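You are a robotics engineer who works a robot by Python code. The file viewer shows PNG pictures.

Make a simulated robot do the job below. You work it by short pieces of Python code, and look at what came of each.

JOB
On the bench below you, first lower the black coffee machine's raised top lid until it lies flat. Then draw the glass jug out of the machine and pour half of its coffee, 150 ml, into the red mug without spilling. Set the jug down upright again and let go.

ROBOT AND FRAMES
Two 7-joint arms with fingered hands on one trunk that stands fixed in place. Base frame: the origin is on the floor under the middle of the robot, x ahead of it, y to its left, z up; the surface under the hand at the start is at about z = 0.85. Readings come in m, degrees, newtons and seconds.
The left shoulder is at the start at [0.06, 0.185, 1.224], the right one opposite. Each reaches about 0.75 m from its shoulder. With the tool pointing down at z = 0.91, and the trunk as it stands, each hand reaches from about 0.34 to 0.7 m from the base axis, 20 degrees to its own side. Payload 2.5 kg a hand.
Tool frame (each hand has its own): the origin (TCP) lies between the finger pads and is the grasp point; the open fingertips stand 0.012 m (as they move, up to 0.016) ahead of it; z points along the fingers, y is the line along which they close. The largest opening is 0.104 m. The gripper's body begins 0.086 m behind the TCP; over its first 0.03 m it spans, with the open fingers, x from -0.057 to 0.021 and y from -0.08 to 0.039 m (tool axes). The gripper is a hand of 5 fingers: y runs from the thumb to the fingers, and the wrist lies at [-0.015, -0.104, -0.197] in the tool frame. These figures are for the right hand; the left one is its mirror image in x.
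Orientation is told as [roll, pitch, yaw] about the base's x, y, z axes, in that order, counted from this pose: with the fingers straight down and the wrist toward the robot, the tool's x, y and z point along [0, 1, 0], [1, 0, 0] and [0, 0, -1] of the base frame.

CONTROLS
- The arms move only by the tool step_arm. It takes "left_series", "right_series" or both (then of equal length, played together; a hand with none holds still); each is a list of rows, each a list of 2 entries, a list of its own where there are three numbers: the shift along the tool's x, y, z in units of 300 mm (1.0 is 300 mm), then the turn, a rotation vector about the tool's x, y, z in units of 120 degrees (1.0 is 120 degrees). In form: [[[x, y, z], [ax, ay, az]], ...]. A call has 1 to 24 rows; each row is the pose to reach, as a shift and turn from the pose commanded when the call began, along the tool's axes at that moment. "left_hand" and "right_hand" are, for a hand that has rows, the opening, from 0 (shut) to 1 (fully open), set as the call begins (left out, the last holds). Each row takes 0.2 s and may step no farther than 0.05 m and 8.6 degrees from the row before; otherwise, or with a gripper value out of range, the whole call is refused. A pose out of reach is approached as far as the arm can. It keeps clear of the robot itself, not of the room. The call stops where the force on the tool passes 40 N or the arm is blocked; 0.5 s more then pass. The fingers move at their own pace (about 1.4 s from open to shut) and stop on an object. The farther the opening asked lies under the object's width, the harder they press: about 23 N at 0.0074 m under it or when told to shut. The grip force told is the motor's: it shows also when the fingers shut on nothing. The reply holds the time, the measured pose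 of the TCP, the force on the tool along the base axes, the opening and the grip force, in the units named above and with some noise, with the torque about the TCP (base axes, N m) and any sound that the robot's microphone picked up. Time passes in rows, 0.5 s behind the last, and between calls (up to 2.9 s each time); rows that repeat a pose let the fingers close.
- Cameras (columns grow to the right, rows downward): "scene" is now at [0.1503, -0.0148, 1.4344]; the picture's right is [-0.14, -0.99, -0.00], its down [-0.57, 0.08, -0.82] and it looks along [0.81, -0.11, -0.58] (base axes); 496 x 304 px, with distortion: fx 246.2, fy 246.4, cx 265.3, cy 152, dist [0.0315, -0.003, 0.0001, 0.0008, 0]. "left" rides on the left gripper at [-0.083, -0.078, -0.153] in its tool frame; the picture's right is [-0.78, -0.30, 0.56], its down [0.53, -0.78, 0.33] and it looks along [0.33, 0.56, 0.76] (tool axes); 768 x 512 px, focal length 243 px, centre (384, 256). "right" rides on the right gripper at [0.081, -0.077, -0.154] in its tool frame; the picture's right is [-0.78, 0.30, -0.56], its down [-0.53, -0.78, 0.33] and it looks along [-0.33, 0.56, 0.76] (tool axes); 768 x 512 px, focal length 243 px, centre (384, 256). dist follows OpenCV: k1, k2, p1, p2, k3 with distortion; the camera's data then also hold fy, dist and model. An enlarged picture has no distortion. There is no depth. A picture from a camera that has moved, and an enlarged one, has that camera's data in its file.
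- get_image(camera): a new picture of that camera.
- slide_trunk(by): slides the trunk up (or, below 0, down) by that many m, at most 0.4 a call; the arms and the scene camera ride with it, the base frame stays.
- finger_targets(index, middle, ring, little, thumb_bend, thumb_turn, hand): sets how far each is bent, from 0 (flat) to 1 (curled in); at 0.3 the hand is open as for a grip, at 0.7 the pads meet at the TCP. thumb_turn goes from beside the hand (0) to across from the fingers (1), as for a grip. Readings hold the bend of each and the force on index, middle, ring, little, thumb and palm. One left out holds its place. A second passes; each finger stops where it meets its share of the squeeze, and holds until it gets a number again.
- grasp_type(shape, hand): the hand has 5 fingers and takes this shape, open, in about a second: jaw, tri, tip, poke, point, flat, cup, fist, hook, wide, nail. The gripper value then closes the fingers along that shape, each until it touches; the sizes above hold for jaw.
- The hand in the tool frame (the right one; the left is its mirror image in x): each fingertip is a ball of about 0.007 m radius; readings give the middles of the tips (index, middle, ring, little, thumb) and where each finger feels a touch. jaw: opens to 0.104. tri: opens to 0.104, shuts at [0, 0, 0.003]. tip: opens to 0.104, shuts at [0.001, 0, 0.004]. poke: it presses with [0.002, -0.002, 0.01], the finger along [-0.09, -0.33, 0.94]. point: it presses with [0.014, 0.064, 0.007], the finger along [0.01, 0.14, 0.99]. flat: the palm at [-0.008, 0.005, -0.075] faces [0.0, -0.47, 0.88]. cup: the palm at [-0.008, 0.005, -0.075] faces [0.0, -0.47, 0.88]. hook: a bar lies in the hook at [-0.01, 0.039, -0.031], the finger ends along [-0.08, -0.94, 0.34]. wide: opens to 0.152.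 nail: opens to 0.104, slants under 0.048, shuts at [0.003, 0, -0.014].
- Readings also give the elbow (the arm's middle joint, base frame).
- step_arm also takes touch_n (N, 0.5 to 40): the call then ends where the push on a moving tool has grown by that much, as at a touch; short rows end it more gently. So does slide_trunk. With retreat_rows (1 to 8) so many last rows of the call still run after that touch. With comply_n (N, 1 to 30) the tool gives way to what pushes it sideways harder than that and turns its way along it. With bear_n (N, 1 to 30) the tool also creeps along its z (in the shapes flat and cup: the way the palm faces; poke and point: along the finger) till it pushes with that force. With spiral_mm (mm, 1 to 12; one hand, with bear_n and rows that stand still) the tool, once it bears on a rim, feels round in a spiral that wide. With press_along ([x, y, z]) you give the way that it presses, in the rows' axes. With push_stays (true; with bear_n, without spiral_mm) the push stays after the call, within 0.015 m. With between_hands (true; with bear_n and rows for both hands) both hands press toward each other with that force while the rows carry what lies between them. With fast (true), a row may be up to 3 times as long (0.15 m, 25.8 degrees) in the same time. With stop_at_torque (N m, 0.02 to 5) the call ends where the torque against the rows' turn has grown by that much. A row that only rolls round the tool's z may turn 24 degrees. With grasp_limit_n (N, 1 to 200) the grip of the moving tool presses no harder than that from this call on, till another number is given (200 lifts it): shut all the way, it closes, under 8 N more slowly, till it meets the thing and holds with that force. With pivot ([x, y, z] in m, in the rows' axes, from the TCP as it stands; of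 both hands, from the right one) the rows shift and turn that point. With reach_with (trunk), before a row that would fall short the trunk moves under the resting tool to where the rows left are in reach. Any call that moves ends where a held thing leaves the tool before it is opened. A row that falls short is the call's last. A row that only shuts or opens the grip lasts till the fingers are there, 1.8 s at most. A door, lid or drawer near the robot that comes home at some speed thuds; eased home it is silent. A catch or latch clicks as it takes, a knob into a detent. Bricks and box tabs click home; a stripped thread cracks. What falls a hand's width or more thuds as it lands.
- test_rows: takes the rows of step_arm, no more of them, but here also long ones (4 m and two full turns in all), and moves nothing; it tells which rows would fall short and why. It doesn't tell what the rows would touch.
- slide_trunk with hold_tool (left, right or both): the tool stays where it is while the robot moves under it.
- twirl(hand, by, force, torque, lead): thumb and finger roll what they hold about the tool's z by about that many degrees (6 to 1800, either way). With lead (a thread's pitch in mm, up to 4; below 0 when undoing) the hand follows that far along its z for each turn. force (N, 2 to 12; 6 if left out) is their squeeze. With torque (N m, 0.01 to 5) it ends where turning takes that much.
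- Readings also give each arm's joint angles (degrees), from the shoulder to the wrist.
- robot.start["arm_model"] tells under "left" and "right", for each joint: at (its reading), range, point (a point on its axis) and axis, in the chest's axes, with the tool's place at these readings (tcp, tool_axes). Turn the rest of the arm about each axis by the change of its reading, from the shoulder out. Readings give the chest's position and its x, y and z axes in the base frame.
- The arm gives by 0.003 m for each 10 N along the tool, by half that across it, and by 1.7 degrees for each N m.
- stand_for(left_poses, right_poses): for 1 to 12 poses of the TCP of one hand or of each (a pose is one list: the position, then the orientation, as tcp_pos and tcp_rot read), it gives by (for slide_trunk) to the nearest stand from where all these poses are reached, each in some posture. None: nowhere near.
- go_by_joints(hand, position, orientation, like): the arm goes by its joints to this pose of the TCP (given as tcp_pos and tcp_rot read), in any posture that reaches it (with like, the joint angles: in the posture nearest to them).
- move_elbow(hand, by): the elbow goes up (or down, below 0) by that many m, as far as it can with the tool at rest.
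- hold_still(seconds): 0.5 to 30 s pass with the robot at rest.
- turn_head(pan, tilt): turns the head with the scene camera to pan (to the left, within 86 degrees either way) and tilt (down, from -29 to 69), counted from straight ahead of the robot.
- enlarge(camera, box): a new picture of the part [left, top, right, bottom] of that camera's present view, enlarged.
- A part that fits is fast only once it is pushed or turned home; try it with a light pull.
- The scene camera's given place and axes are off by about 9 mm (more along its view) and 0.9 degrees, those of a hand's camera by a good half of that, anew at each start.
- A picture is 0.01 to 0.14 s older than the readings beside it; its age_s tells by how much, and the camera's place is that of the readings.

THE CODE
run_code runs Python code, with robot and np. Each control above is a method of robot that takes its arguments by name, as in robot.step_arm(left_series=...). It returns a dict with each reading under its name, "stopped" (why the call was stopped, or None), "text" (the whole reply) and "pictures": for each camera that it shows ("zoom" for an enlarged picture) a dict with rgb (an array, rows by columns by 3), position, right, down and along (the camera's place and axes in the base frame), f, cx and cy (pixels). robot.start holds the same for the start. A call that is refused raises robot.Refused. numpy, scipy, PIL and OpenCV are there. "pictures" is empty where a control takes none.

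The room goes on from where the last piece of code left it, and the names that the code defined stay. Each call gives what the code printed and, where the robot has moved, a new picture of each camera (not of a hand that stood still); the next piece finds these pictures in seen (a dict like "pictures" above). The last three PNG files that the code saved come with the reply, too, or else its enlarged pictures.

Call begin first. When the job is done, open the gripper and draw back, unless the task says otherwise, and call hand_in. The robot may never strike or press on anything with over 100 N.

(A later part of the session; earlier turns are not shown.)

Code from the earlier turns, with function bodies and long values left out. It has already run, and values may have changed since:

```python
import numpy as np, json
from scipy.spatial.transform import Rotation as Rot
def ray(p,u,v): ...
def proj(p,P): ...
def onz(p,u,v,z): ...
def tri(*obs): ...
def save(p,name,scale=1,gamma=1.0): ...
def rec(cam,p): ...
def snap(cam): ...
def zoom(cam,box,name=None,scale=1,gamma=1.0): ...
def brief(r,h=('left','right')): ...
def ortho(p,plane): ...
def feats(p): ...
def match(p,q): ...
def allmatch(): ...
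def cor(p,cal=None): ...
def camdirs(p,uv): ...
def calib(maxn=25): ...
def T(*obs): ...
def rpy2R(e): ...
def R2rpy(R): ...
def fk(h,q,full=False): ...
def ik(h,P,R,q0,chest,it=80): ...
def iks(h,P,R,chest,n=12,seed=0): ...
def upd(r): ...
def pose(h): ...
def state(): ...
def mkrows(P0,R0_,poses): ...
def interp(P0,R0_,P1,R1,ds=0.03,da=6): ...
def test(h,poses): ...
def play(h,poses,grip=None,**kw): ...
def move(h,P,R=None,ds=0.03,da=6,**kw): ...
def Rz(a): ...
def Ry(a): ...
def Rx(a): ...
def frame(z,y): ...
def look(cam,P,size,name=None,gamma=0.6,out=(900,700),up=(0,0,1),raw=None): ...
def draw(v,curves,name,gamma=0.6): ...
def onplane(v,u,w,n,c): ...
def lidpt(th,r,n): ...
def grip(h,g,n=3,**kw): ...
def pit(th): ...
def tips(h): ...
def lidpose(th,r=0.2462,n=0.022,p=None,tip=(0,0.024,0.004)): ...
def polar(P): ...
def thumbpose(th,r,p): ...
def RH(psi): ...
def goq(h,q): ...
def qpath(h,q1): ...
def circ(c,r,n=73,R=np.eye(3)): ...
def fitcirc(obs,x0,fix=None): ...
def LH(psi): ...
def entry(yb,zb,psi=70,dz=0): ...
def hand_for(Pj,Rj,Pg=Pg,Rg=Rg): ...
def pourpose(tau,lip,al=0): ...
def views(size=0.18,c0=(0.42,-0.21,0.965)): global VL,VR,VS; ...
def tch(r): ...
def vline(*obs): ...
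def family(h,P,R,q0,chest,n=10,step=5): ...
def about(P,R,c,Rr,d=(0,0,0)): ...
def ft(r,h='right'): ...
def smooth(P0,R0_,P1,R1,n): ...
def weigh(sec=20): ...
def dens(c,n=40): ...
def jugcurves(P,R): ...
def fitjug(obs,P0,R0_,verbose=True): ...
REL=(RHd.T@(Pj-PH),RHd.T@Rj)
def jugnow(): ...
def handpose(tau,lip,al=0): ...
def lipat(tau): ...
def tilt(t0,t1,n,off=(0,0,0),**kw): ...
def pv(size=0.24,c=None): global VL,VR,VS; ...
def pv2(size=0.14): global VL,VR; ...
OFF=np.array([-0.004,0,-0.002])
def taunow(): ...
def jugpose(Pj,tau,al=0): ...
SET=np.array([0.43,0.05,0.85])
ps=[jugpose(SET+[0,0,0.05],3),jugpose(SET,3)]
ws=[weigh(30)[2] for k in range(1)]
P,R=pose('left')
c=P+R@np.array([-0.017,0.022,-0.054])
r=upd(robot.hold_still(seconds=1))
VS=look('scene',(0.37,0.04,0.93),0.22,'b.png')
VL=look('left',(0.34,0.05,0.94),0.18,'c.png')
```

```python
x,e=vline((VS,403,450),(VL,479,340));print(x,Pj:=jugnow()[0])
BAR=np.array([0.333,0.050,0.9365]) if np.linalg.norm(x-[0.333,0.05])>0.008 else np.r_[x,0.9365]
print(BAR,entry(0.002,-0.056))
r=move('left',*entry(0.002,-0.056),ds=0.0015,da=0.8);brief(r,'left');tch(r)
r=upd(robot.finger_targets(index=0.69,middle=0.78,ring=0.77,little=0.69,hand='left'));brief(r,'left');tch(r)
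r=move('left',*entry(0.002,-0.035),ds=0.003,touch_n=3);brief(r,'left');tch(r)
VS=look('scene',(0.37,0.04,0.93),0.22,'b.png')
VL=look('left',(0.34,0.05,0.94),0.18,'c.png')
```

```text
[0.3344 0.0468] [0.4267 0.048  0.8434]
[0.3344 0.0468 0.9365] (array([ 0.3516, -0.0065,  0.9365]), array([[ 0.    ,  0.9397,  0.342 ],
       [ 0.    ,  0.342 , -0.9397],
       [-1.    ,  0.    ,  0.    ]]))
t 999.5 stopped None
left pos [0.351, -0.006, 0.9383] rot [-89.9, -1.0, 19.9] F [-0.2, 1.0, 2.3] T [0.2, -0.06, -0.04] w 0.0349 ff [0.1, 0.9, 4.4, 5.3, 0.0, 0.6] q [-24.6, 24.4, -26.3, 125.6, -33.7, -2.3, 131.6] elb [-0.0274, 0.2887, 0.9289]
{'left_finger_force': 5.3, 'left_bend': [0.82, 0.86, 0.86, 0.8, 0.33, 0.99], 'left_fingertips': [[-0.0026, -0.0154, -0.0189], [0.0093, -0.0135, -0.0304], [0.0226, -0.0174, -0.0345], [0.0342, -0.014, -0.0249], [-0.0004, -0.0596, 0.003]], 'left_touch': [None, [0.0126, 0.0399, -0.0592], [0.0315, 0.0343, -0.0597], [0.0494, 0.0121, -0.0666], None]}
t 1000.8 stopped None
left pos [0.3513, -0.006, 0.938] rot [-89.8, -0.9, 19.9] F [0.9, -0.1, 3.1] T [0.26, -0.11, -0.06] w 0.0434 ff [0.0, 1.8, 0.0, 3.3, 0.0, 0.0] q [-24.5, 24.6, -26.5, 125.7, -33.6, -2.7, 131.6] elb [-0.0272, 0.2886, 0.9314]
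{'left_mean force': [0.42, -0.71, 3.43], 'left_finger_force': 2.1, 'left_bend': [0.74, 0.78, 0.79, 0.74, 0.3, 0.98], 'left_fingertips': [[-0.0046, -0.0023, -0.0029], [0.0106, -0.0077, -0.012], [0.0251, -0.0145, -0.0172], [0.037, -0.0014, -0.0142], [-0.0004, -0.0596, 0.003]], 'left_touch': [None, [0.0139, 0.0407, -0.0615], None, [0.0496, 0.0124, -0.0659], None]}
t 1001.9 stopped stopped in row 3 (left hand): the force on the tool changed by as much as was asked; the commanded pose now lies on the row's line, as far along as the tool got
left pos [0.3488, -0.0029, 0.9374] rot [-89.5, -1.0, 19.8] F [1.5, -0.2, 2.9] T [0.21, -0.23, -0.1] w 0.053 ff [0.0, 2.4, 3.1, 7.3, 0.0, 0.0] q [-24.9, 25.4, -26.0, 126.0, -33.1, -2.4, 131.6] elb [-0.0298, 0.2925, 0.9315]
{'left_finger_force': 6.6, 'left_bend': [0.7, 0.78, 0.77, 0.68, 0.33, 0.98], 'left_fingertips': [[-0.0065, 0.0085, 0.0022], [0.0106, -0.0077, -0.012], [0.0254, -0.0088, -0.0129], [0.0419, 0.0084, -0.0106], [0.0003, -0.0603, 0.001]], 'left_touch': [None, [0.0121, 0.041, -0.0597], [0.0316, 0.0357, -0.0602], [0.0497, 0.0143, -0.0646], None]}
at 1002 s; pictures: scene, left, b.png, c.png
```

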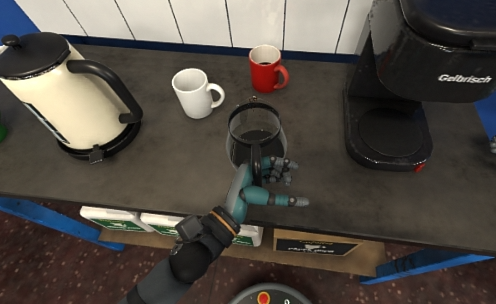

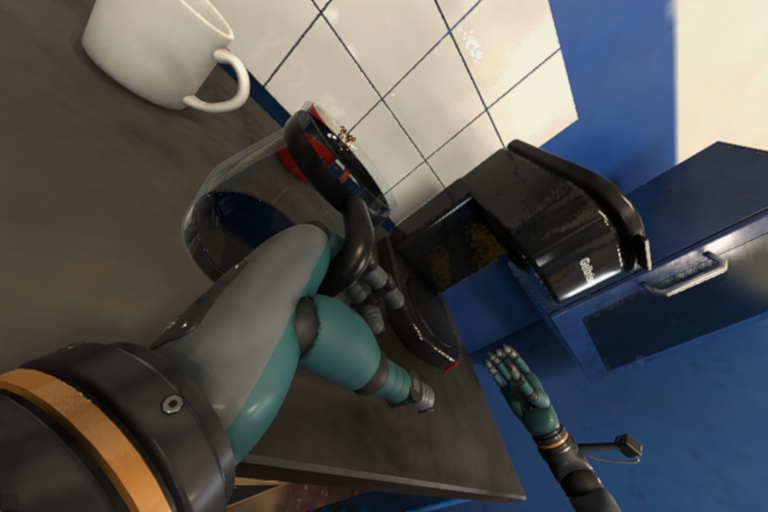

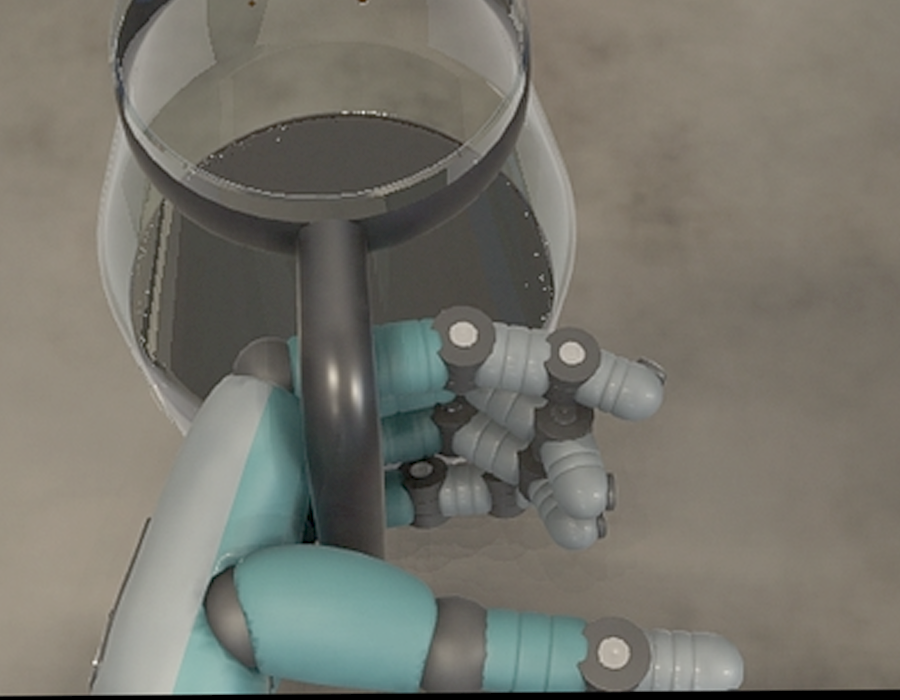

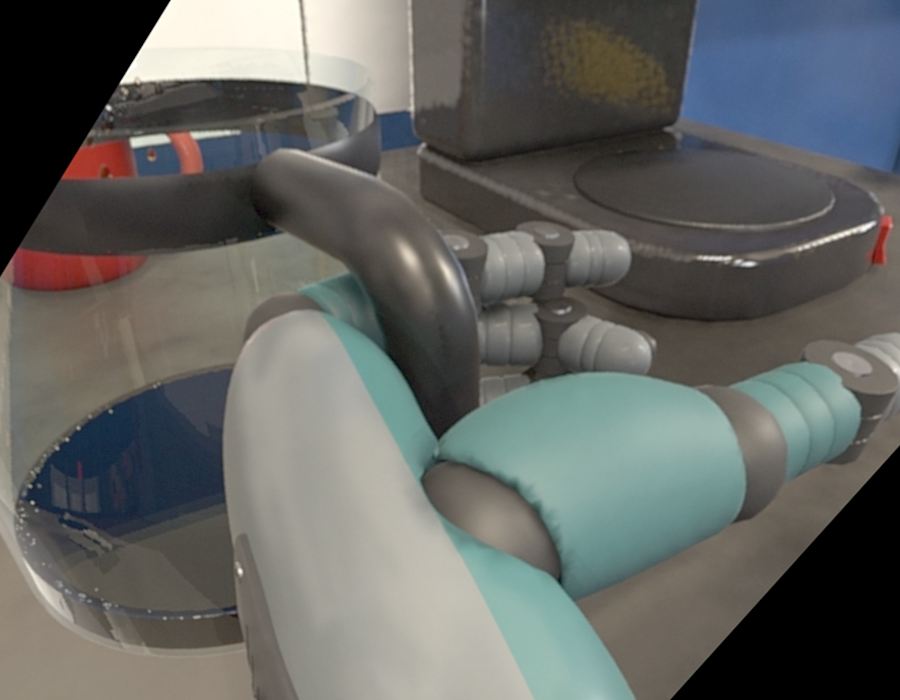

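```python
for k in range(3):
    P,R=pose('left');r=move('left',P+[0,0,0.0025],R,ds=0.001);r=upd(robot.hold_still(seconds=1));brief(r,'left');tch(r)
    if r['left_mean force'][2]<0.7: break
VS=look('scene',(0.37,0.05,0.93),0.22,'b.png')
VL=look('left',(0.34,0.06,0.94),0.18,'c.png')
```

```text
t 1004.0 stopped None
left pos [0.3507, -0.0021, 0.9398] rot [-89.8, -0.5, 19.9] F [1.1, 0.7, -0.7] T [0.08, -0.15, -0.11] w 0.0528 ff [0.0, 0.0, 0.0, 3.0, 0.1, 0.0] q [-24.6, 25.5, -26.4, 126.4, -32.7, -3.3, 131.8] elb [-0.0279, 0.2966, 0.9321]
{'left_mean force': [1.19, 0.2, 1.46], 'left_finger_force': 1.1, 'left_bend': [0.7, 0.78, 0.77, 0.7, 0.33, 0.98], 'left_fingertips': [[-0.0065, 0.0085, 0.0022], [0.0106, -0.0077, -0.012], [0.0247, -0.0088, -0.0138], [0.0408, 0.0062, -0.0105], [-0.0001, -0.0597, 0.0015]], 'left_touch': [None, None, None, [0.0498, 0.0127, -0.066], None]}
t 1006.0 stopped None
left pos [0.3509, -0.0044, 0.9412] rot [-90.1, -0.2, 19.8] F [0.4, -0.1, -1.4] T [-0.06, 0.01, -0.05] w 0.0537 ff [1.6, 0.0, 0.1, 1.0, 0.1, 0.0] q [-24.5, 25.6, -26.5, 126.9, -32.5, -3.8, 131.9] elb [-0.0269, 0.2923, 0.9324]
{'left_mean force': [0.62, 0.48, -1.4], 'left_finger_force': 1.2, 'left_bend': [0.7, 0.78, 0.77, 0.7, 0.33, 0.98], 'left_fingertips': [[-0.0072, 0.008, 0.0027], [0.0106, -0.0077, -0.012], [0.0247, -0.0094, -0.013], [0.0408, 0.0062, -0.0105], [-0.0001, -0.0597, 0.0015]], 'left_touch': [[-0.0175, 0.0286, -0.0623], None, None, [0.0472, 0.0108, -0.0666], None]}
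at 1006 s; pictures: scene, left, b.png, c.png
```

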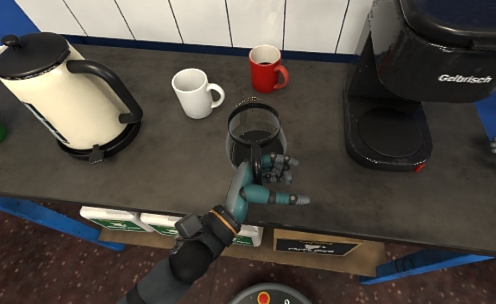

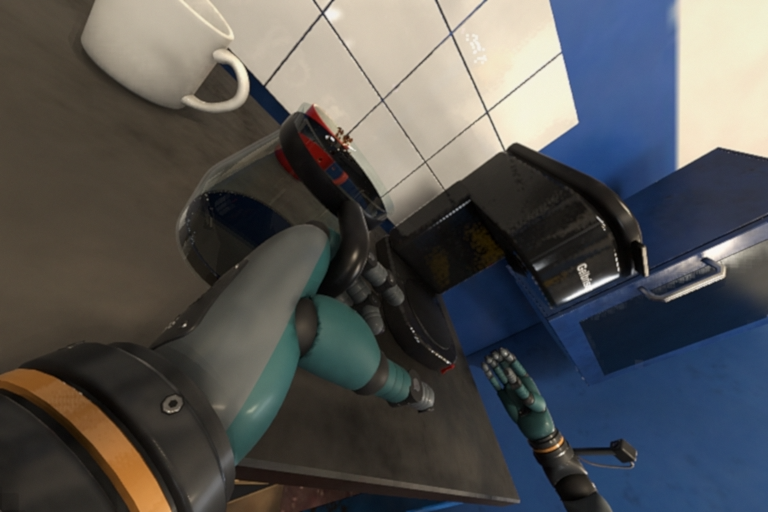

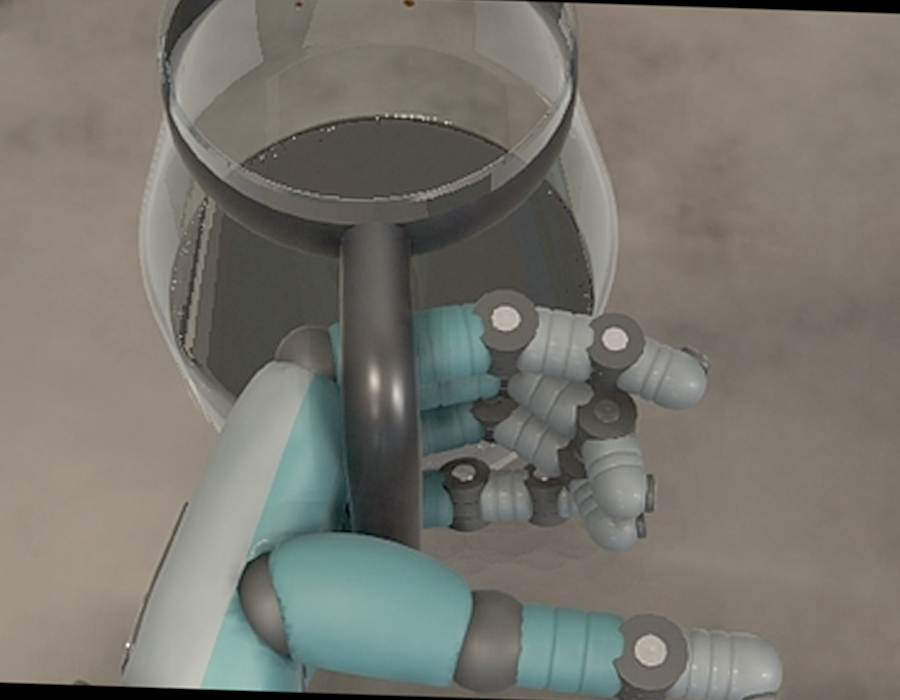

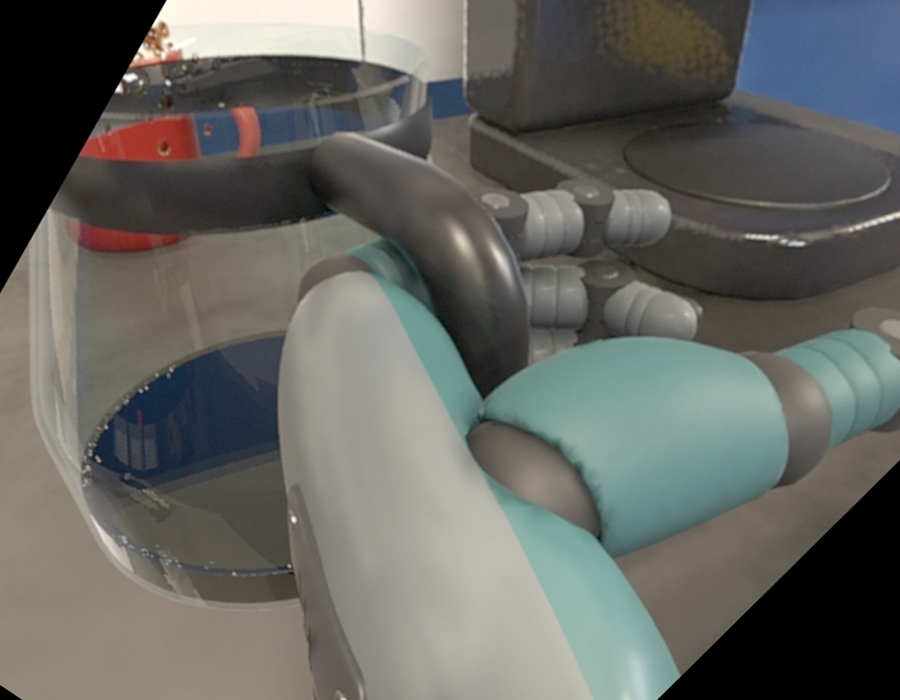

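```python
obs=[(VS,{'rim':[(370,197),(270,183),(480,176)],'bb':[(300,251),(440,245),(220,203),(520,202)],'bul':[(139,240),(619,235)],'h':[(378,260),(383,400),(388,500)]}),
     (VL,{'bb':[(100,229),(200,230),(300,220)],'bt':[(100,160),(200,158),(300,152),(300,59),(200,60),(430,100)],'bul':[(31,390)],'bot':[(200,605),(280,606)],'h':[(380,180),(483,320)]})]
Pf,Rf=fitjug(obs,np.array([0.43,0.06,0.85]),np.eye(3));print(Pf,Rot.from_matrix(Rf).as_euler('xyz',degrees=True))
P,R=pose('left')
for z in (0.1,0.04): print('bar in tool',R.T@(Pf+Rf@[-0.098,0,z]-P))
draw(VS,jugcurves(Pf,Rf),'b.png');draw(VL,jugcurves(Pf,Rf),'c.png')
VR=look('right',(0.42,0.06,0.91),0.24);draw(VR,jugcurves(Pf,Rf),'a.png')
```

```text
res [-1.  2.  4.  2. -3. -2. -2.  0.  1. -0.  0.  0.  5.  1.  2. -0. -4. -0. -2. -0.  1.  1. -1. -1. -3.  1.] off [-0.001   0.0005  0.0004 -0.0008] cost 48.03505905523436
[0.4256 0.0775 0.8502] [ 0.2304  0.3572 11.6164]
bar in tool [-0.0097  0.0016 -0.0652]
bar in tool [ 0.0503  0.0011 -0.0656]
at 1006 s; pictures: b.png, c.png, a.png
```

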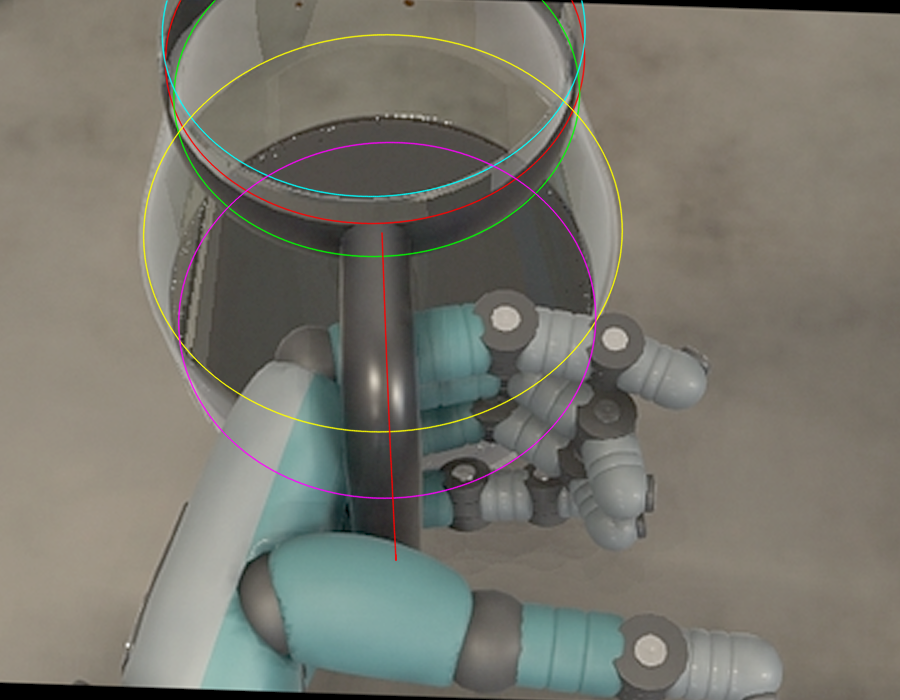

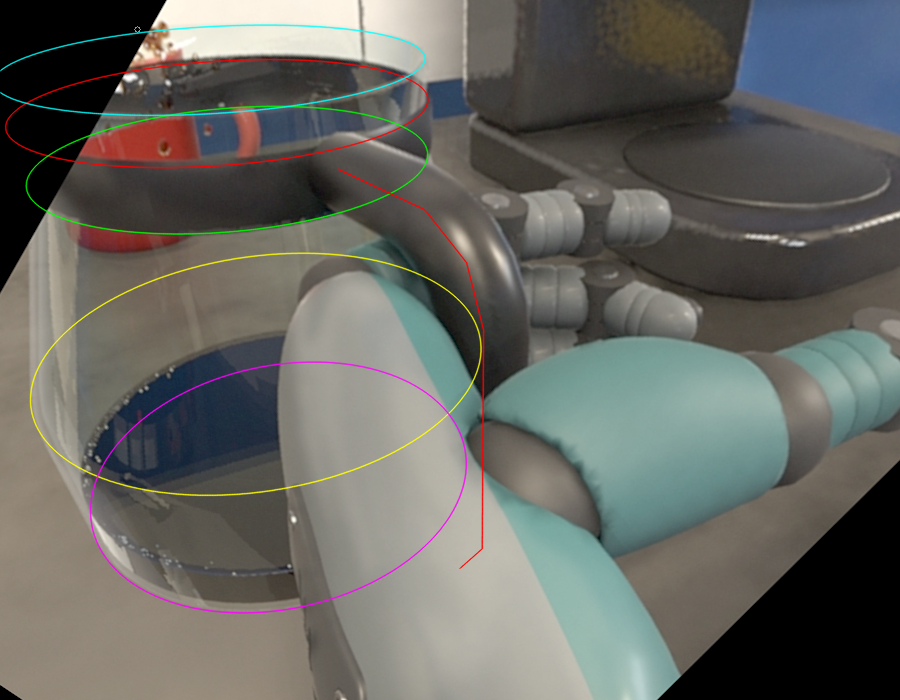

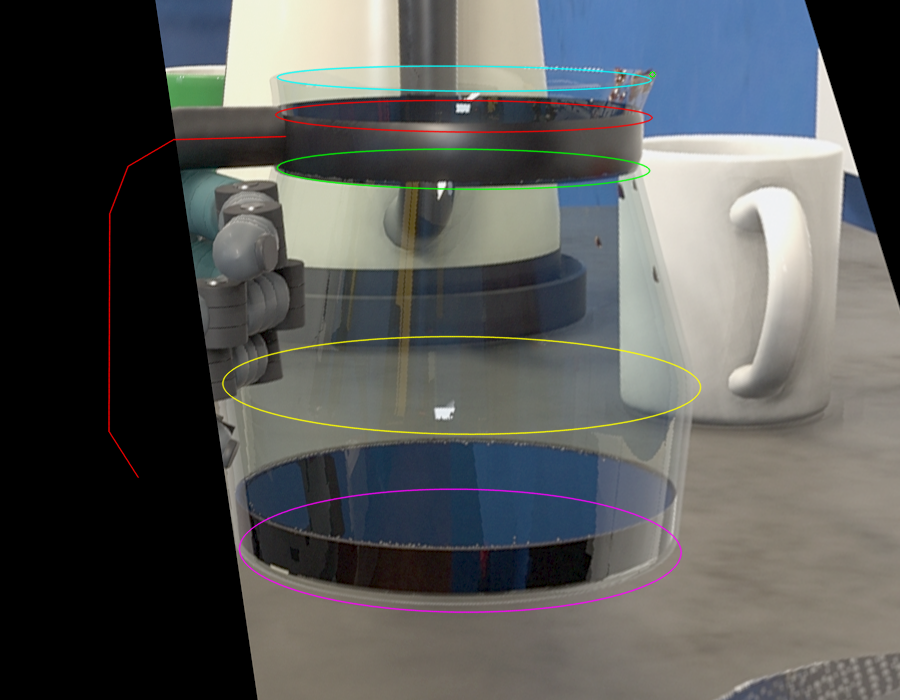

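```python
BAR=np.r_[(Pf+Rf@[-0.098,0,0.07])[:2],0.940]
for yb,zb,psi in [(-0.001,-0.06,68),(-0.001,-0.05,64),(0.0,-0.036,60)]:
    r=move('left',*entry(yb,zb,psi),ds=0.002,da=0.8,touch_n=3);brief(r,'left');tch(r)
    if r['stopped']: break
VS=look('scene',(0.36,0.06,0.93),0.22,'b.png')
VL=look('left',(0.34,0.06,0.94),0.18,'c.png')
```

```text
t 1007.3 stopped None
left pos [0.352, 0.0026, 0.9415] rot [-90.1, -0.1, 22.2] F [0.4, -0.5, 0.0] T [-0.01, 0.0, -0.08] w 0.0497 ff [0.9, 0.0, 0.1, 1.6, 0.1, 0.0] q [-26.3, 23.8, -24.9, 127.4, -33.1, -4.1, 131.1] elb [-0.0347, 0.2875, 0.9304]
{'left_finger_force': 1.1, 'left_bend': [0.71, 0.78, 0.78, 0.7, 0.34, 0.98], 'left_fingertips': [[-0.0061, 0.0049, 0.0026], [0.0106, -0.0077, -0.012], [0.0253, -0.0085, -0.0144], [0.0408, 0.0062, -0.0105], [0.0003, -0.0597, 0.0012]], 'left_touch': [[-0.0181, 0.0269, -0.0639], None, None, [0.0491, 0.0112, -0.0668], None]}
t 1008.9 stopped stopped in row 6 (left hand): the force on the tool changed by as much as was asked; the commanded pose now lies on the row's line, as far along as the tool got
left pos [0.3537, 0.0099, 0.94] rot [-89.6, -0.4, 24.9] F [1.4, 0.2, 3.0] T [0.17, -0.05, -0.12] w 0.0533 ff [0.0, 0.0, 0.9, 2.6, 0.1, 0.1] q [-28.8, 21.3, -23.1, 127.8, -34.3, -4.1, 129.6] elb [-0.047, 0.2747, 0.9311]
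{'left_finger_force': 2.4, 'left_bend': [0.69, 0.77, 0.77, 0.7, 0.33, 0.98], 'left_fingertips': [[-0.0059, 0.0085, 0.0048], [0.0096, -0.0059, -0.0095], [0.0247, -0.0094, -0.0135], [0.0408, 0.0062, -0.0105], [0.0003, -0.0597, 0.0012]], 'left_touch': [None, None, [0.0306, 0.0357, -0.0614], [0.0488, 0.0117, -0.0657], None]}
at 1009 s; pictures: scene, left, b.png, c.png
```

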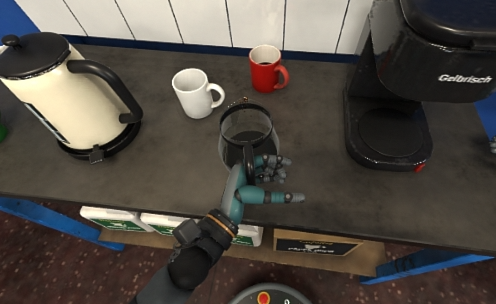

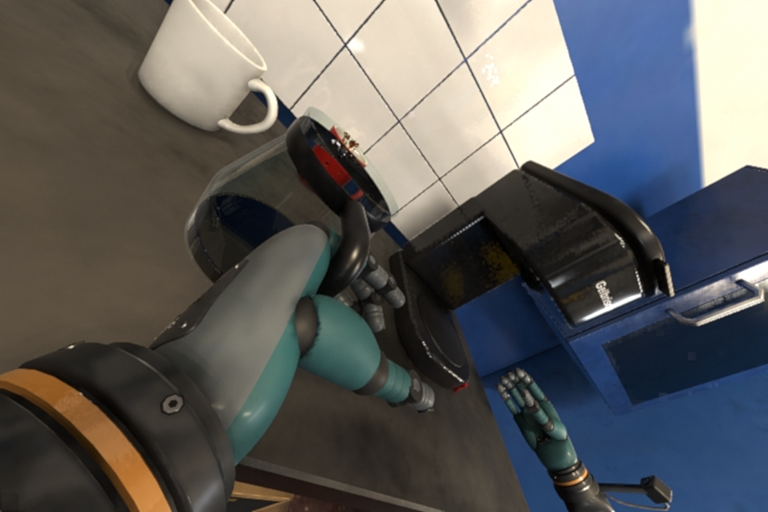

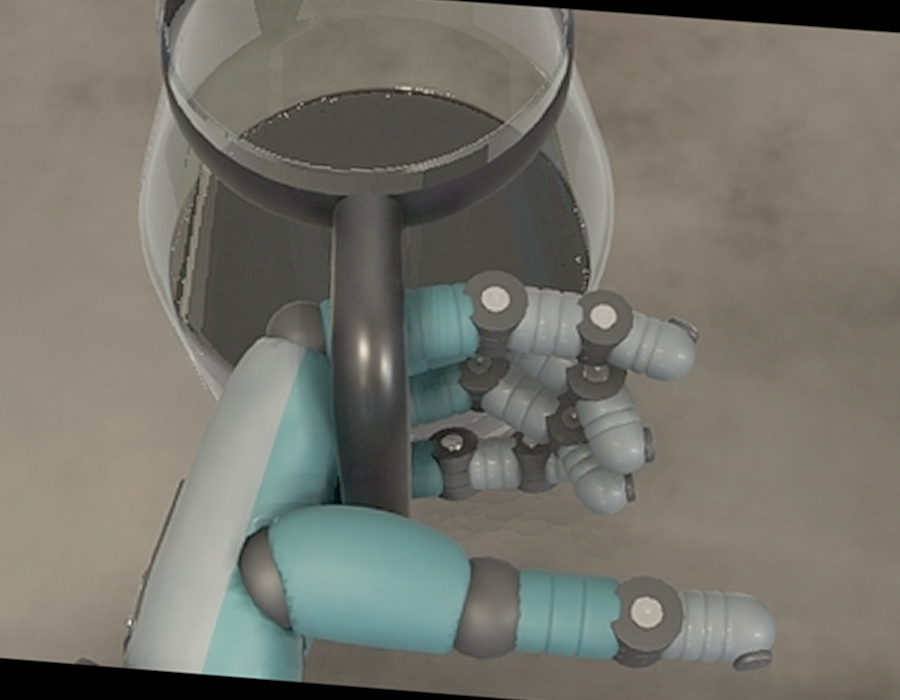

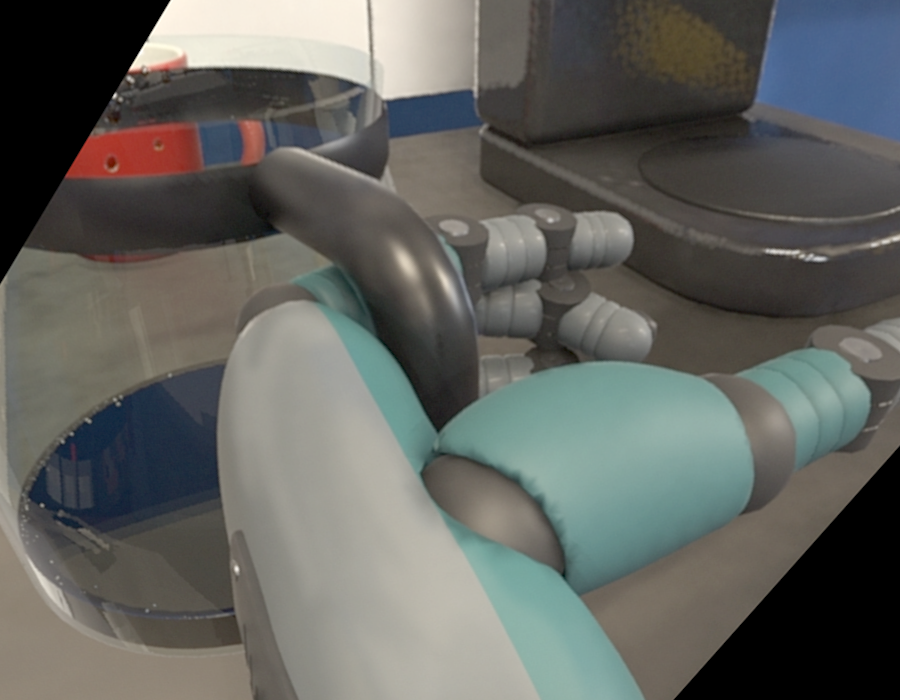

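```python
r=upd(robot.finger_targets(little=0.6,ring=0.81,middle=0.81,index=0.68,hand='left'));r=upd(robot.hold_still(seconds=1));brief(r,'left');tch(r)
P,R=pose('left')
for k in range(1,5):
    r=move('left',P+R@np.array([0,0.0,-0.006*k])+[0,0,0.0005],R,ds=0.002,touch_n=3);brief(r,'left');tch(r)
    if r['stopped']: break
VS=look('scene',(0.36,0.07,0.93),0.22,'b.png')
VL=look('left',(0.34,0.07,0.94),0.18,'c.png')
```

```text
t 1011.4 stopped None
left pos [0.3534, 0.0094, 0.94] rot [-89.7, 0.0, 25.2] F [0.3, -0.1, 0.7] T [0.04, 0.01, -0.04] w 0.0544 ff [0.1, 0.0, 0.0, 0.5, 0.0, 0.0] q [-29.1, 20.4, -23.0, 127.7, -34.5, -3.9, 129.5] elb [-0.0455, 0.2728, 0.9335]
{'left_mean force': [0.3, -0.22, 0.21], 'left_finger_force': 0.2, 'left_bend': [0.68, 0.81, 0.81, 0.58, 0.34, 0.98], 'left_fingertips': [[-0.0059, 0.0086, 0.0036], [0.0088, -0.0103, -0.0189], [0.0239, -0.0131, -0.0217], [0.0455, 0.0236, -0.0115], [0.0003, -0.0597, 0.0012]], 'left_touch': [None, None, None, [0.0534, 0.0167, -0.0654], None]}
t 1012.7 stopped None
left pos [0.3514, 0.0155, 0.9404] rot [-89.9, 0.1, 25.3] F [0.5, 0.6, -0.5] T [-0.05, 0.03, -0.06] w 0.0534 ff [1.3, 0.0, 0.1, 0.2, 0.0, 0.1] q [-30.5, 21.0, -21.8, 128.4, -34.1, -3.0, 129.7] elb [-0.0529, 0.2765, 0.9362]
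{'left_finger_force': 0.6, 'left_bend': [0.69, 0.81, 0.81, 0.61, 0.34, 0.98], 'left_fingertips': [[-0.0069, 0.0077, 0.0036], [0.0088, -0.0103, -0.0189], [0.0239, -0.0131, -0.0217], [0.0419, 0.0228, -0.0128], [0.0003, -0.0597, 0.0012]], 'left_touch': [[-0.0165, 0.0222, -0.0587], None, None, None, None]}
t 1013.9 stopped None
left pos [0.3467, 0.0191, 0.9403] rot [-90.0, 0.2, 25.2] F [1.0, -0.7, -0.5] T [-0.04, 0.09, -0.06] w 0.0538 ff [1.9, 0.0, 0.1, 1.6, 0.0, 0.0] q [-31.7, 21.7, -20.7, 129.0, -33.6, -2.3, 129.9] elb [-0.0561, 0.2788, 0.9406]
{'left_finger_force': 1.4, 'left_bend': [0.69, 0.81, 0.81, 0.6, 0.34, 0.98], 'left_fingertips': [[-0.007, 0.0095, 0.004], [0.0088, -0.0103, -0.0189], [0.0239, -0.0131, -0.0217], [0.0419, 0.0228, -0.0128], [0.0003, -0.0597, 0.0012]], 'left_touch': [[-0.0149, 0.0222, -0.0544], None, None, [0.0478, 0.0378, -0.047], None]}
t 1015.2 stopped None
left pos [0.3476, 0.0269, 0.9411] rot [-89.5, 0.3, 25.1] F [0.8, 0.2, -2.4] T [-0.19, 0.17, -0.04] w 0.0516 ff [3.0, 0.1, 0.1, 2.8, 0.0, 0.0] q [-32.0, 23.4, -19.9, 129.8, -32.6, -2.9, 130.4] elb [-0.0576, 0.2854, 0.941]
{'left_finger_force': 2.6, 'left_bend': [0.7, 0.81, 0.81, 0.61, 0.34, 0.98], 'left_fingertips': [[-0.0071, 0.0068, 0.0032], [0.0088, -0.0103, -0.0189], [0.0239, -0.0131, -0.0217], [0.0419, 0.0228, -0.0128], [0.0003, -0.0597, 0.0012]], 'left_touch': [[-0.0154, 0.0223, -0.0536], None, None, [0.047, 0.0374, -0.0464], None]}
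t 1016.6 stopped None
left pos [0.3422, 0.0311, 0.9399] rot [-89.6, -0.2, 25.1] F [0.5, -1.5, -1.0] T [-0.09, 0.09, 0.0] w 0.0549 ff [1.2, 0.1, 0.0, 1.1, 0.1, 0.1] q [-33.9, 23.1, -18.2, 129.7, -32.7, -0.3, 130.1] elb [-0.0624, 0.2856, 0.9445]
{'left_finger_force': 0.9, 'left_bend': [0.69, 0.81, 0.81, 0.61, 0.34, 0.98], 'left_fingertips': [[-0.008, 0.0098, 0.0039], [0.0088, -0.0103, -0.0189], [0.0239, -0.0131, -0.0217], [0.0405, 0.0212, -0.0118], [0.0003, -0.0597, 0.0012]], 'left_touch': [[-0.0175, 0.0235, -0.052], None, None, [0.046, 0.0373, -0.0464], None]}
at 1017 s; pictures: scene, left, b.png, c.png
```

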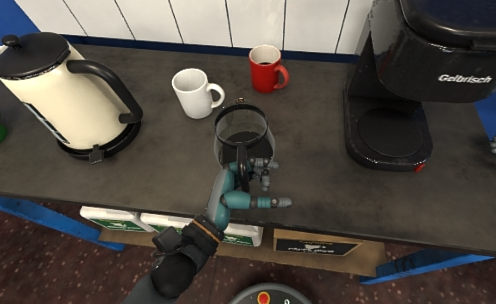

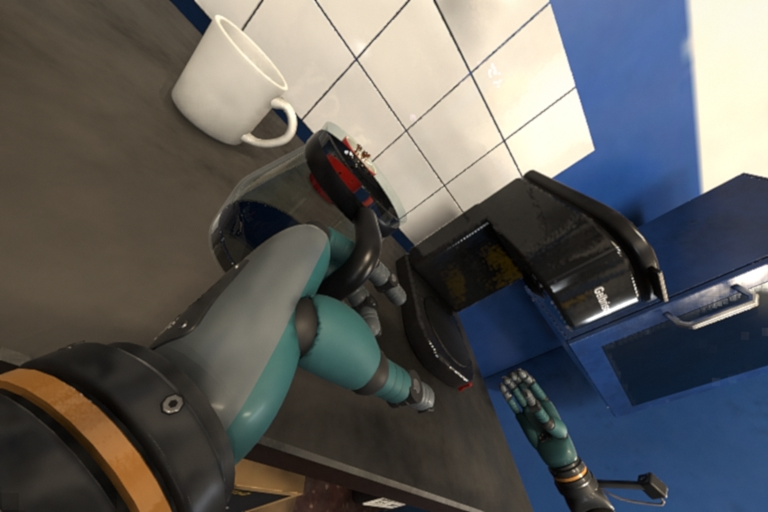

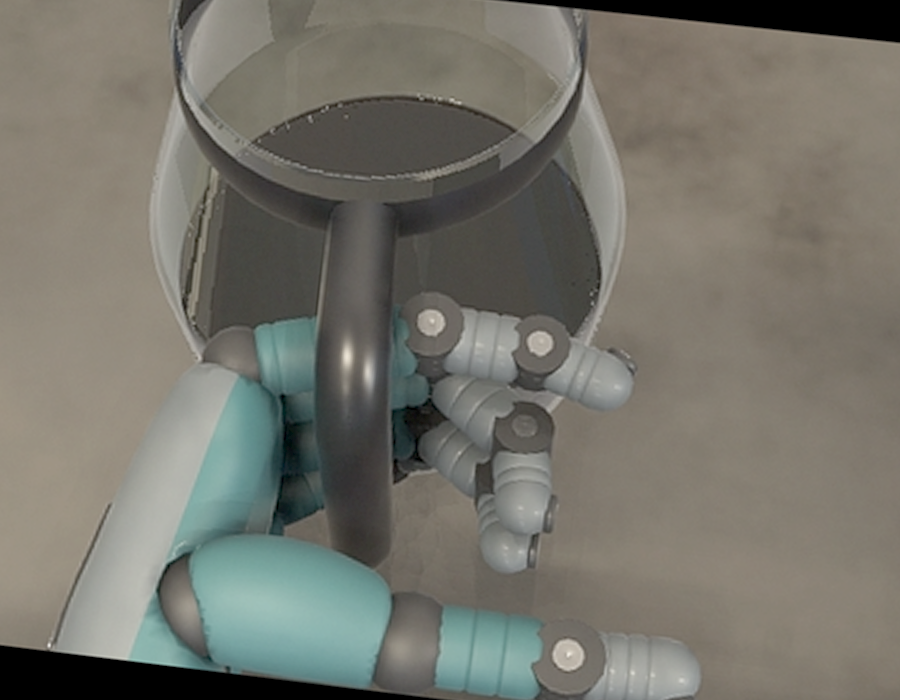

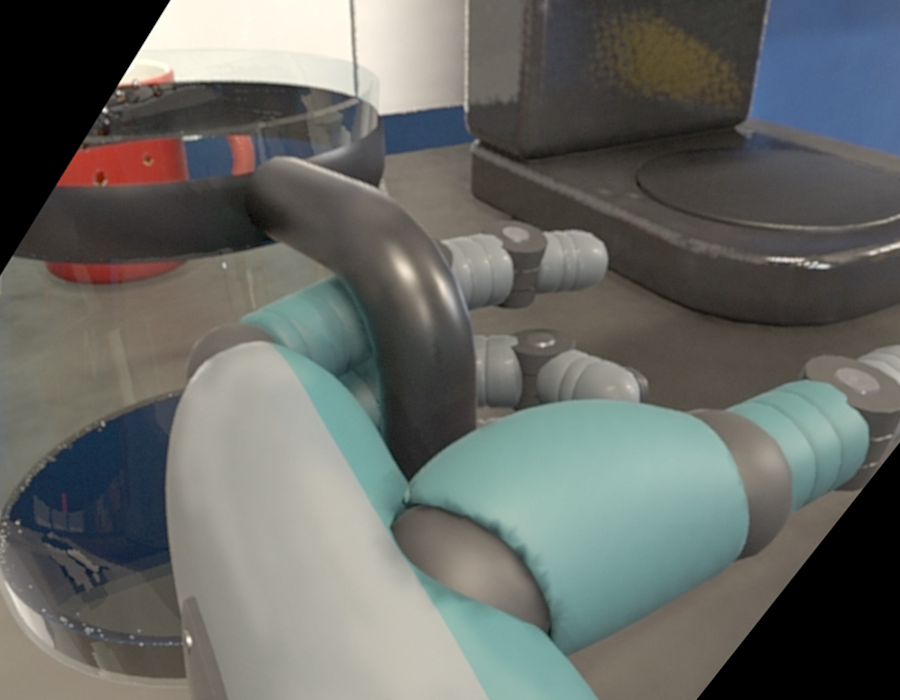

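```python
r=upd(robot.finger_targets(little=0.645,ring=0.76,middle=0.76,index=0.66,hand='left'))
P,R=pose('left');P[2]=0.938
r=move('left',P,R,ds=0.001);brief(r,'left');tch(r)
for k in range(1,4):
    r=move('left',P+R@np.array([0,0.0005*k,-0.006*k]),R,ds=0.002,touch_n=3);brief(r,'left');tch(r)
    if r['stopped']: break
VS=look('scene',(0.36,0.08,0.93),0.22,'b.png')
VL=look('left',(0.34,0.08,0.94),0.18,'c.png')
```

```text
t 1019.6 stopped None
left pos [0.342, 0.0316, 0.9383] rot [-89.5, -0.3, 25.2] F [0.8, 0.6, 1.5] T [0.09, 0.01, -0.01] w 0.0579 ff [0.0, 0.1, 0.0, 0.8, 0.1, 0.1] q [-33.9, 22.4, -18.3, 129.2, -33.0, 0.1, 129.7] elb [-0.0656, 0.2805, 0.9432]
{'left_finger_force': 0.3, 'left_bend': [0.66, 0.76, 0.76, 0.64, 0.34, 0.98], 'left_fingertips': [[-0.0086, 0.0123, 0.0041], [0.0094, -0.005, -0.008], [0.0245, -0.005, -0.0112], [0.0433, 0.0166, -0.013], [0.0003, -0.0597, 0.0012]], 'left_touch': [None, None, None, [0.0532, 0.0197, -0.0569], None]}
t 1020.7 stopped None
left pos [0.341, 0.0355, 0.9391] rot [-89.5, -0.2, 25.1] F [-1.0, 0.4, 0.4] T [0.02, -0.01, 0.01] w 0.0569 ff [0.0, 0.0, 0.0, 0.1, 0.0, 0.0] q [-34.7, 23.2, -17.2, 129.5, -32.4, 0.7, 130.1] elb [-0.0659, 0.2877, 0.9475]
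{'left_finger_force': 0.1, 'left_bend': [0.67, 0.76, 0.76, 0.64, 0.34, 0.98], 'left_fingertips': [[-0.0078, 0.0113, 0.0037], [0.0094, -0.005, -0.008], [0.0245, -0.005, -0.0112], [0.0429, 0.0183, -0.0127], [0.0003, -0.0597, 0.0012]]}
t 1021.8 stopped None
left pos [0.3381, 0.0424, 0.9362] rot [-89.5, -0.2, 25.2] F [0.5, 0.2, 0.2] T [0.0, 0.01, 0.02] w 0.0569 ff [0.0, 0.0, 0.1, 0.1, 0.0, 0.0] q [-35.9, 23.7, -15.6, 129.6, -31.8, 2.0, 130.3] elb [-0.0683, 0.2869, 0.9502]
{'left_finger_force': 0.0, 'left_bend': [0.67, 0.76, 0.76, 0.64, 0.34, 0.98], 'left_fingertips': [[-0.0051, 0.0121, 0.0035], [0.0094, -0.005, -0.008], [0.0245, -0.005, -0.0112], [0.0429, 0.0183, -0.0127], [0.0003, -0.0597, 0.0012]]}
t 1023.0 stopped None
left pos [0.3348, 0.0485, 0.9385] rot [-89.5, -0.2, 25.2] F [0.1, 0.0, -0.4] T [0.0, 0.03, 0.02] w 0.0569 ff [0.0, 0.0, 0.1, 0.0, 0.0, 0.0] q [-37.3, 24.4, -14.3, 130.5, -31.2, 2.7, 130.5] elb [-0.0774, 0.2923, 0.9562]
{'left_finger_force': 0.0, 'left_bend': [0.67, 0.76, 0.76, 0.64, 0.34, 0.98], 'left_fingertips': [[-0.0051, 0.0121, 0.0035], [0.0094, -0.005, -0.008], [0.0245, -0.005, -0.0112], [0.0429, 0.0183, -0.0127], [0.0003, -0.0597, 0.0012]]}
at 1023 s; pictures: scene, left, b.png, c.png
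```

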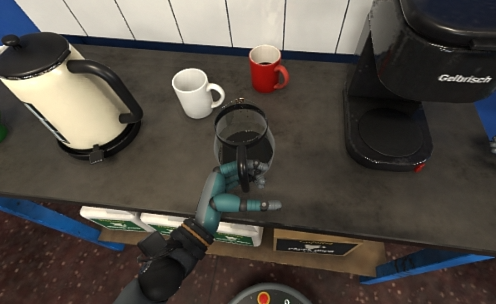

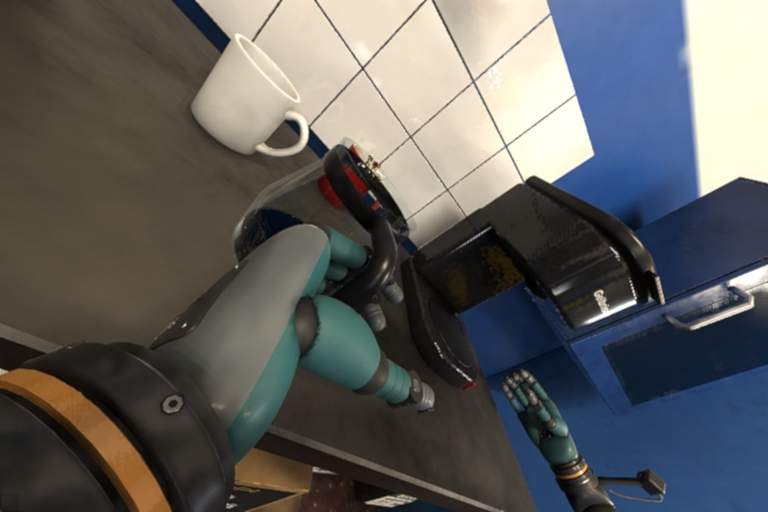

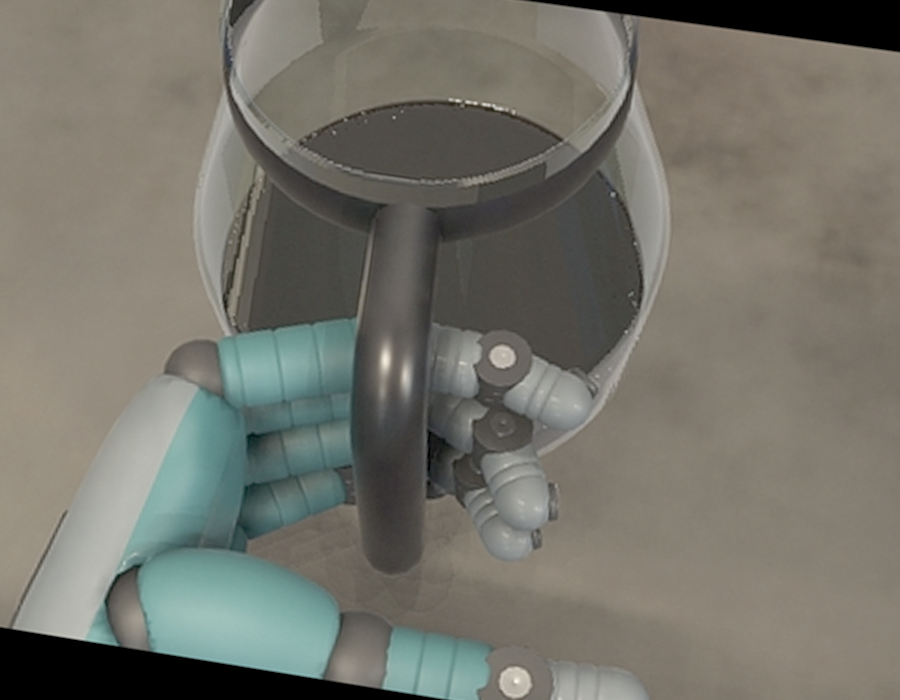

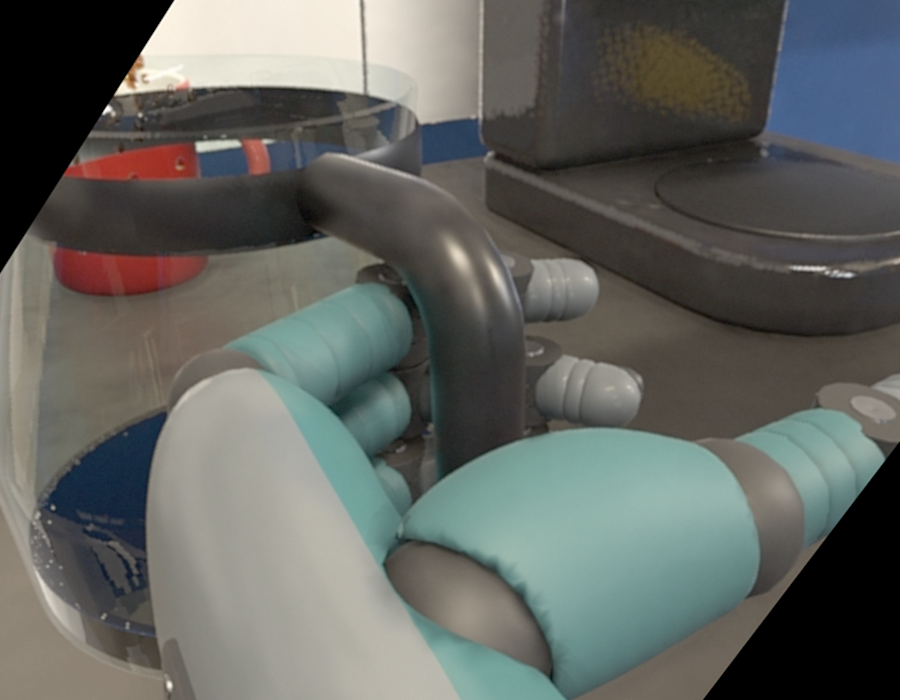

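```python
x,e=vline((VS,391,480),(VL,481,380));P,R=pose('left');print(x,R.T@(np.r_[x,P[2]]-P))
BAR=np.r_[x,0.938]
r=move('left',*entry(0.002,-0.026,65),ds=0.002,touch_n=3);brief(r,'left');tch(r)
r=upd(robot.finger_targets(little=0.63,ring=0.67,middle=0.68,index=0.63,hand='left'));brief(r,'left');tch(r)
for yb,zb in [(-0.002,-0.012),(-0.006,0.003),(-0.008,0.03),(-0.008,0.06)]:
    r=move('left',*entry(yb,zb,65),ds=0.004,touch_n=3);brief(r,'left');tch(r)
    if r['stopped']: break
```

```text
[0.3226 0.0834] [ 0.0003  0.0039 -0.0368]
t 1024.6 stopped None
left pos [0.3329, 0.0576, 0.9377] rot [-89.9, -0.1, 25.3] F [0.4, 0.0, 0.4] T [0.03, -0.04, -0.01] w 0.0569 ff [0.0, 0.0, 0.5, 0.0, 0.0, 0.1] q [-38.7, 24.9, -11.8, 130.0, -30.0, 5.2, 131.0] elb [-0.0756, 0.2939, 0.9562]
{'left_finger_force': 0.1, 'left_bend': [0.67, 0.76, 0.76, 0.64, 0.34, 0.98], 'left_fingertips': [[-0.0051, 0.0121, 0.0035], [0.0094, -0.005, -0.008], [0.0256, -0.0065, -0.0106], [0.0429, 0.0183, -0.0127], [0.0003, -0.0597, 0.0012]], 'left_touch': [None, None, [0.0269, 0.0104, -0.0249], None, None]}
t 1025.8 stopped None
left pos [0.333, 0.0578, 0.9375] rot [-89.8, 0.0, 25.2] F [-0.8, 0.0, -1.1] T [-0.05, 0.01, -0.01] w 0.0608 ff [0.1, 0.0, 0.1, 0.0, 0.0, 0.0] q [-38.8, 24.8, -11.8, 130.0, -30.0, 5.1, 131.0] elb [-0.0756, 0.2939, 0.9562]
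{'left_mean force': [-0.4, -0.26, 0.07], 'left_finger_force': 0.0, 'left_bend': [0.63, 0.65, 0.67, 0.63, 0.34, 0.98], 'left_fingertips': [[-0.0076, 0.016, 0.0036], [0.0098, 0.0117, 0.0059], [0.0268, 0.011, 0.0004], [0.0416, 0.0189, -0.0137], [0.0003, -0.0597, 0.0012]]}
t 1027.0 stopped None
left pos [0.3285, 0.0754, 0.9378] rot [-90.3, 0.1, 24.8] F [0.6, -0.2, -0.9] T [0.05, -0.03, -0.04] w 0.0608 ff [0.1, 0.1, 0.1, 0.3, 0.0, 0.0] q [-40.9, 26.9, -8.0, 129.9, -27.8, 8.2, 132.2] elb [-0.0852, 0.3068, 0.9697]
{'left_finger_force': 0.1, 'left_bend': [0.63, 0.68, 0.67, 0.63, 0.34, 0.98], 'left_fingertips': [[-0.0076, 0.016, 0.0036], [0.011, 0.0098, 0.0039], [0.0268, 0.011, 0.0004], [0.0416, 0.0189, -0.0137], [0.0003, -0.0597, 0.0012]]}
t 1028.3 stopped None
left pos [0.3273, 0.0885, 0.9388] rot [-89.9, -0.3, 25.0] F [0.9, -0.6, -1.3] T [-0.03, 0.01, 0.01] w 0.0608 ff [0.0, 0.0, 0.4, 0.0, 0.0, 0.0] q [-42.5, 27.6, -5.2, 129.7, -26.8, 10.0, 132.4] elb [-0.0868, 0.31, 0.9714]
{'left_finger_force': 0.3, 'left_bend': [0.63, 0.68, 0.67, 0.63, 0.34, 0.98], 'left_fingertips': [[-0.0076, 0.016, 0.0036], [0.011, 0.0098, 0.0039], [0.0277, 0.0104, 0.0008], [0.0416, 0.0189, -0.0137], [0.0003, -0.0597, 0.0012]], 'left_touch': [None, None, [0.0264, 0.0066, -0.0045], None, None]}
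t 1030.2 stopped None
left pos [0.3169, 0.1129, 0.9381] rot [-89.9, -0.3, 25.0] F [0.3, 0.0, -1.0] T [0.01, -0.03, -0.01] w 0.0608 ff [0.0, 0.5, 0.3, 0.0, 0.0, 0.0] q [-47.2, 29.1, 1.1, 129.3, -23.9, 15.1, 133.2] elb [-0.0977, 0.3175, 0.9857]
{'left_finger_force': 0.6, 'left_bend': [0.63, 0.68, 0.66, 0.63, 0.34, 0.98], 'left_fingertips': [[-0.0076, 0.016, 0.0036], [0.011, 0.0098, 0.0039], [0.0286, 0.0126, 0.0003], [0.0416, 0.0189, -0.0137], [0.0003, -0.0597, 0.0012]], 'left_touch': [None, [0.0113, 0.0064, -0.001], [0.0281, 0.0062, -0.0023], None, None]}
t 1032.3 stopped None
left pos [0.3052, 0.1414, 0.9391] rot [-90.0, 0.1, 25.0] F [0.6, -0.1, 0.5] T [0.01, -0.04, 0.0] w 0.0609 ff [0.1, 0.3, 0.2, 0.0, 0.0, 0.0] q [-52.0, 29.2, 8.3, 127.8, -23.7, 21.6, 136.9] elb [-0.1106, 0.3186, 1.0066]
{'left_finger_force': 0.5, 'left_bend': [0.63, 0.68, 0.66, 0.63, 0.34, 0.98], 'left_fingertips': [[-0.0076, 0.016, 0.0036], [0.0101, 0.0085, 0.0056], [0.0278, 0.0118, 0.0012], [0.0416, 0.0189, -0.0137], [0.0003, -0.0597, 0.0012]]}
at 1032 s; pictures: scene, left
```

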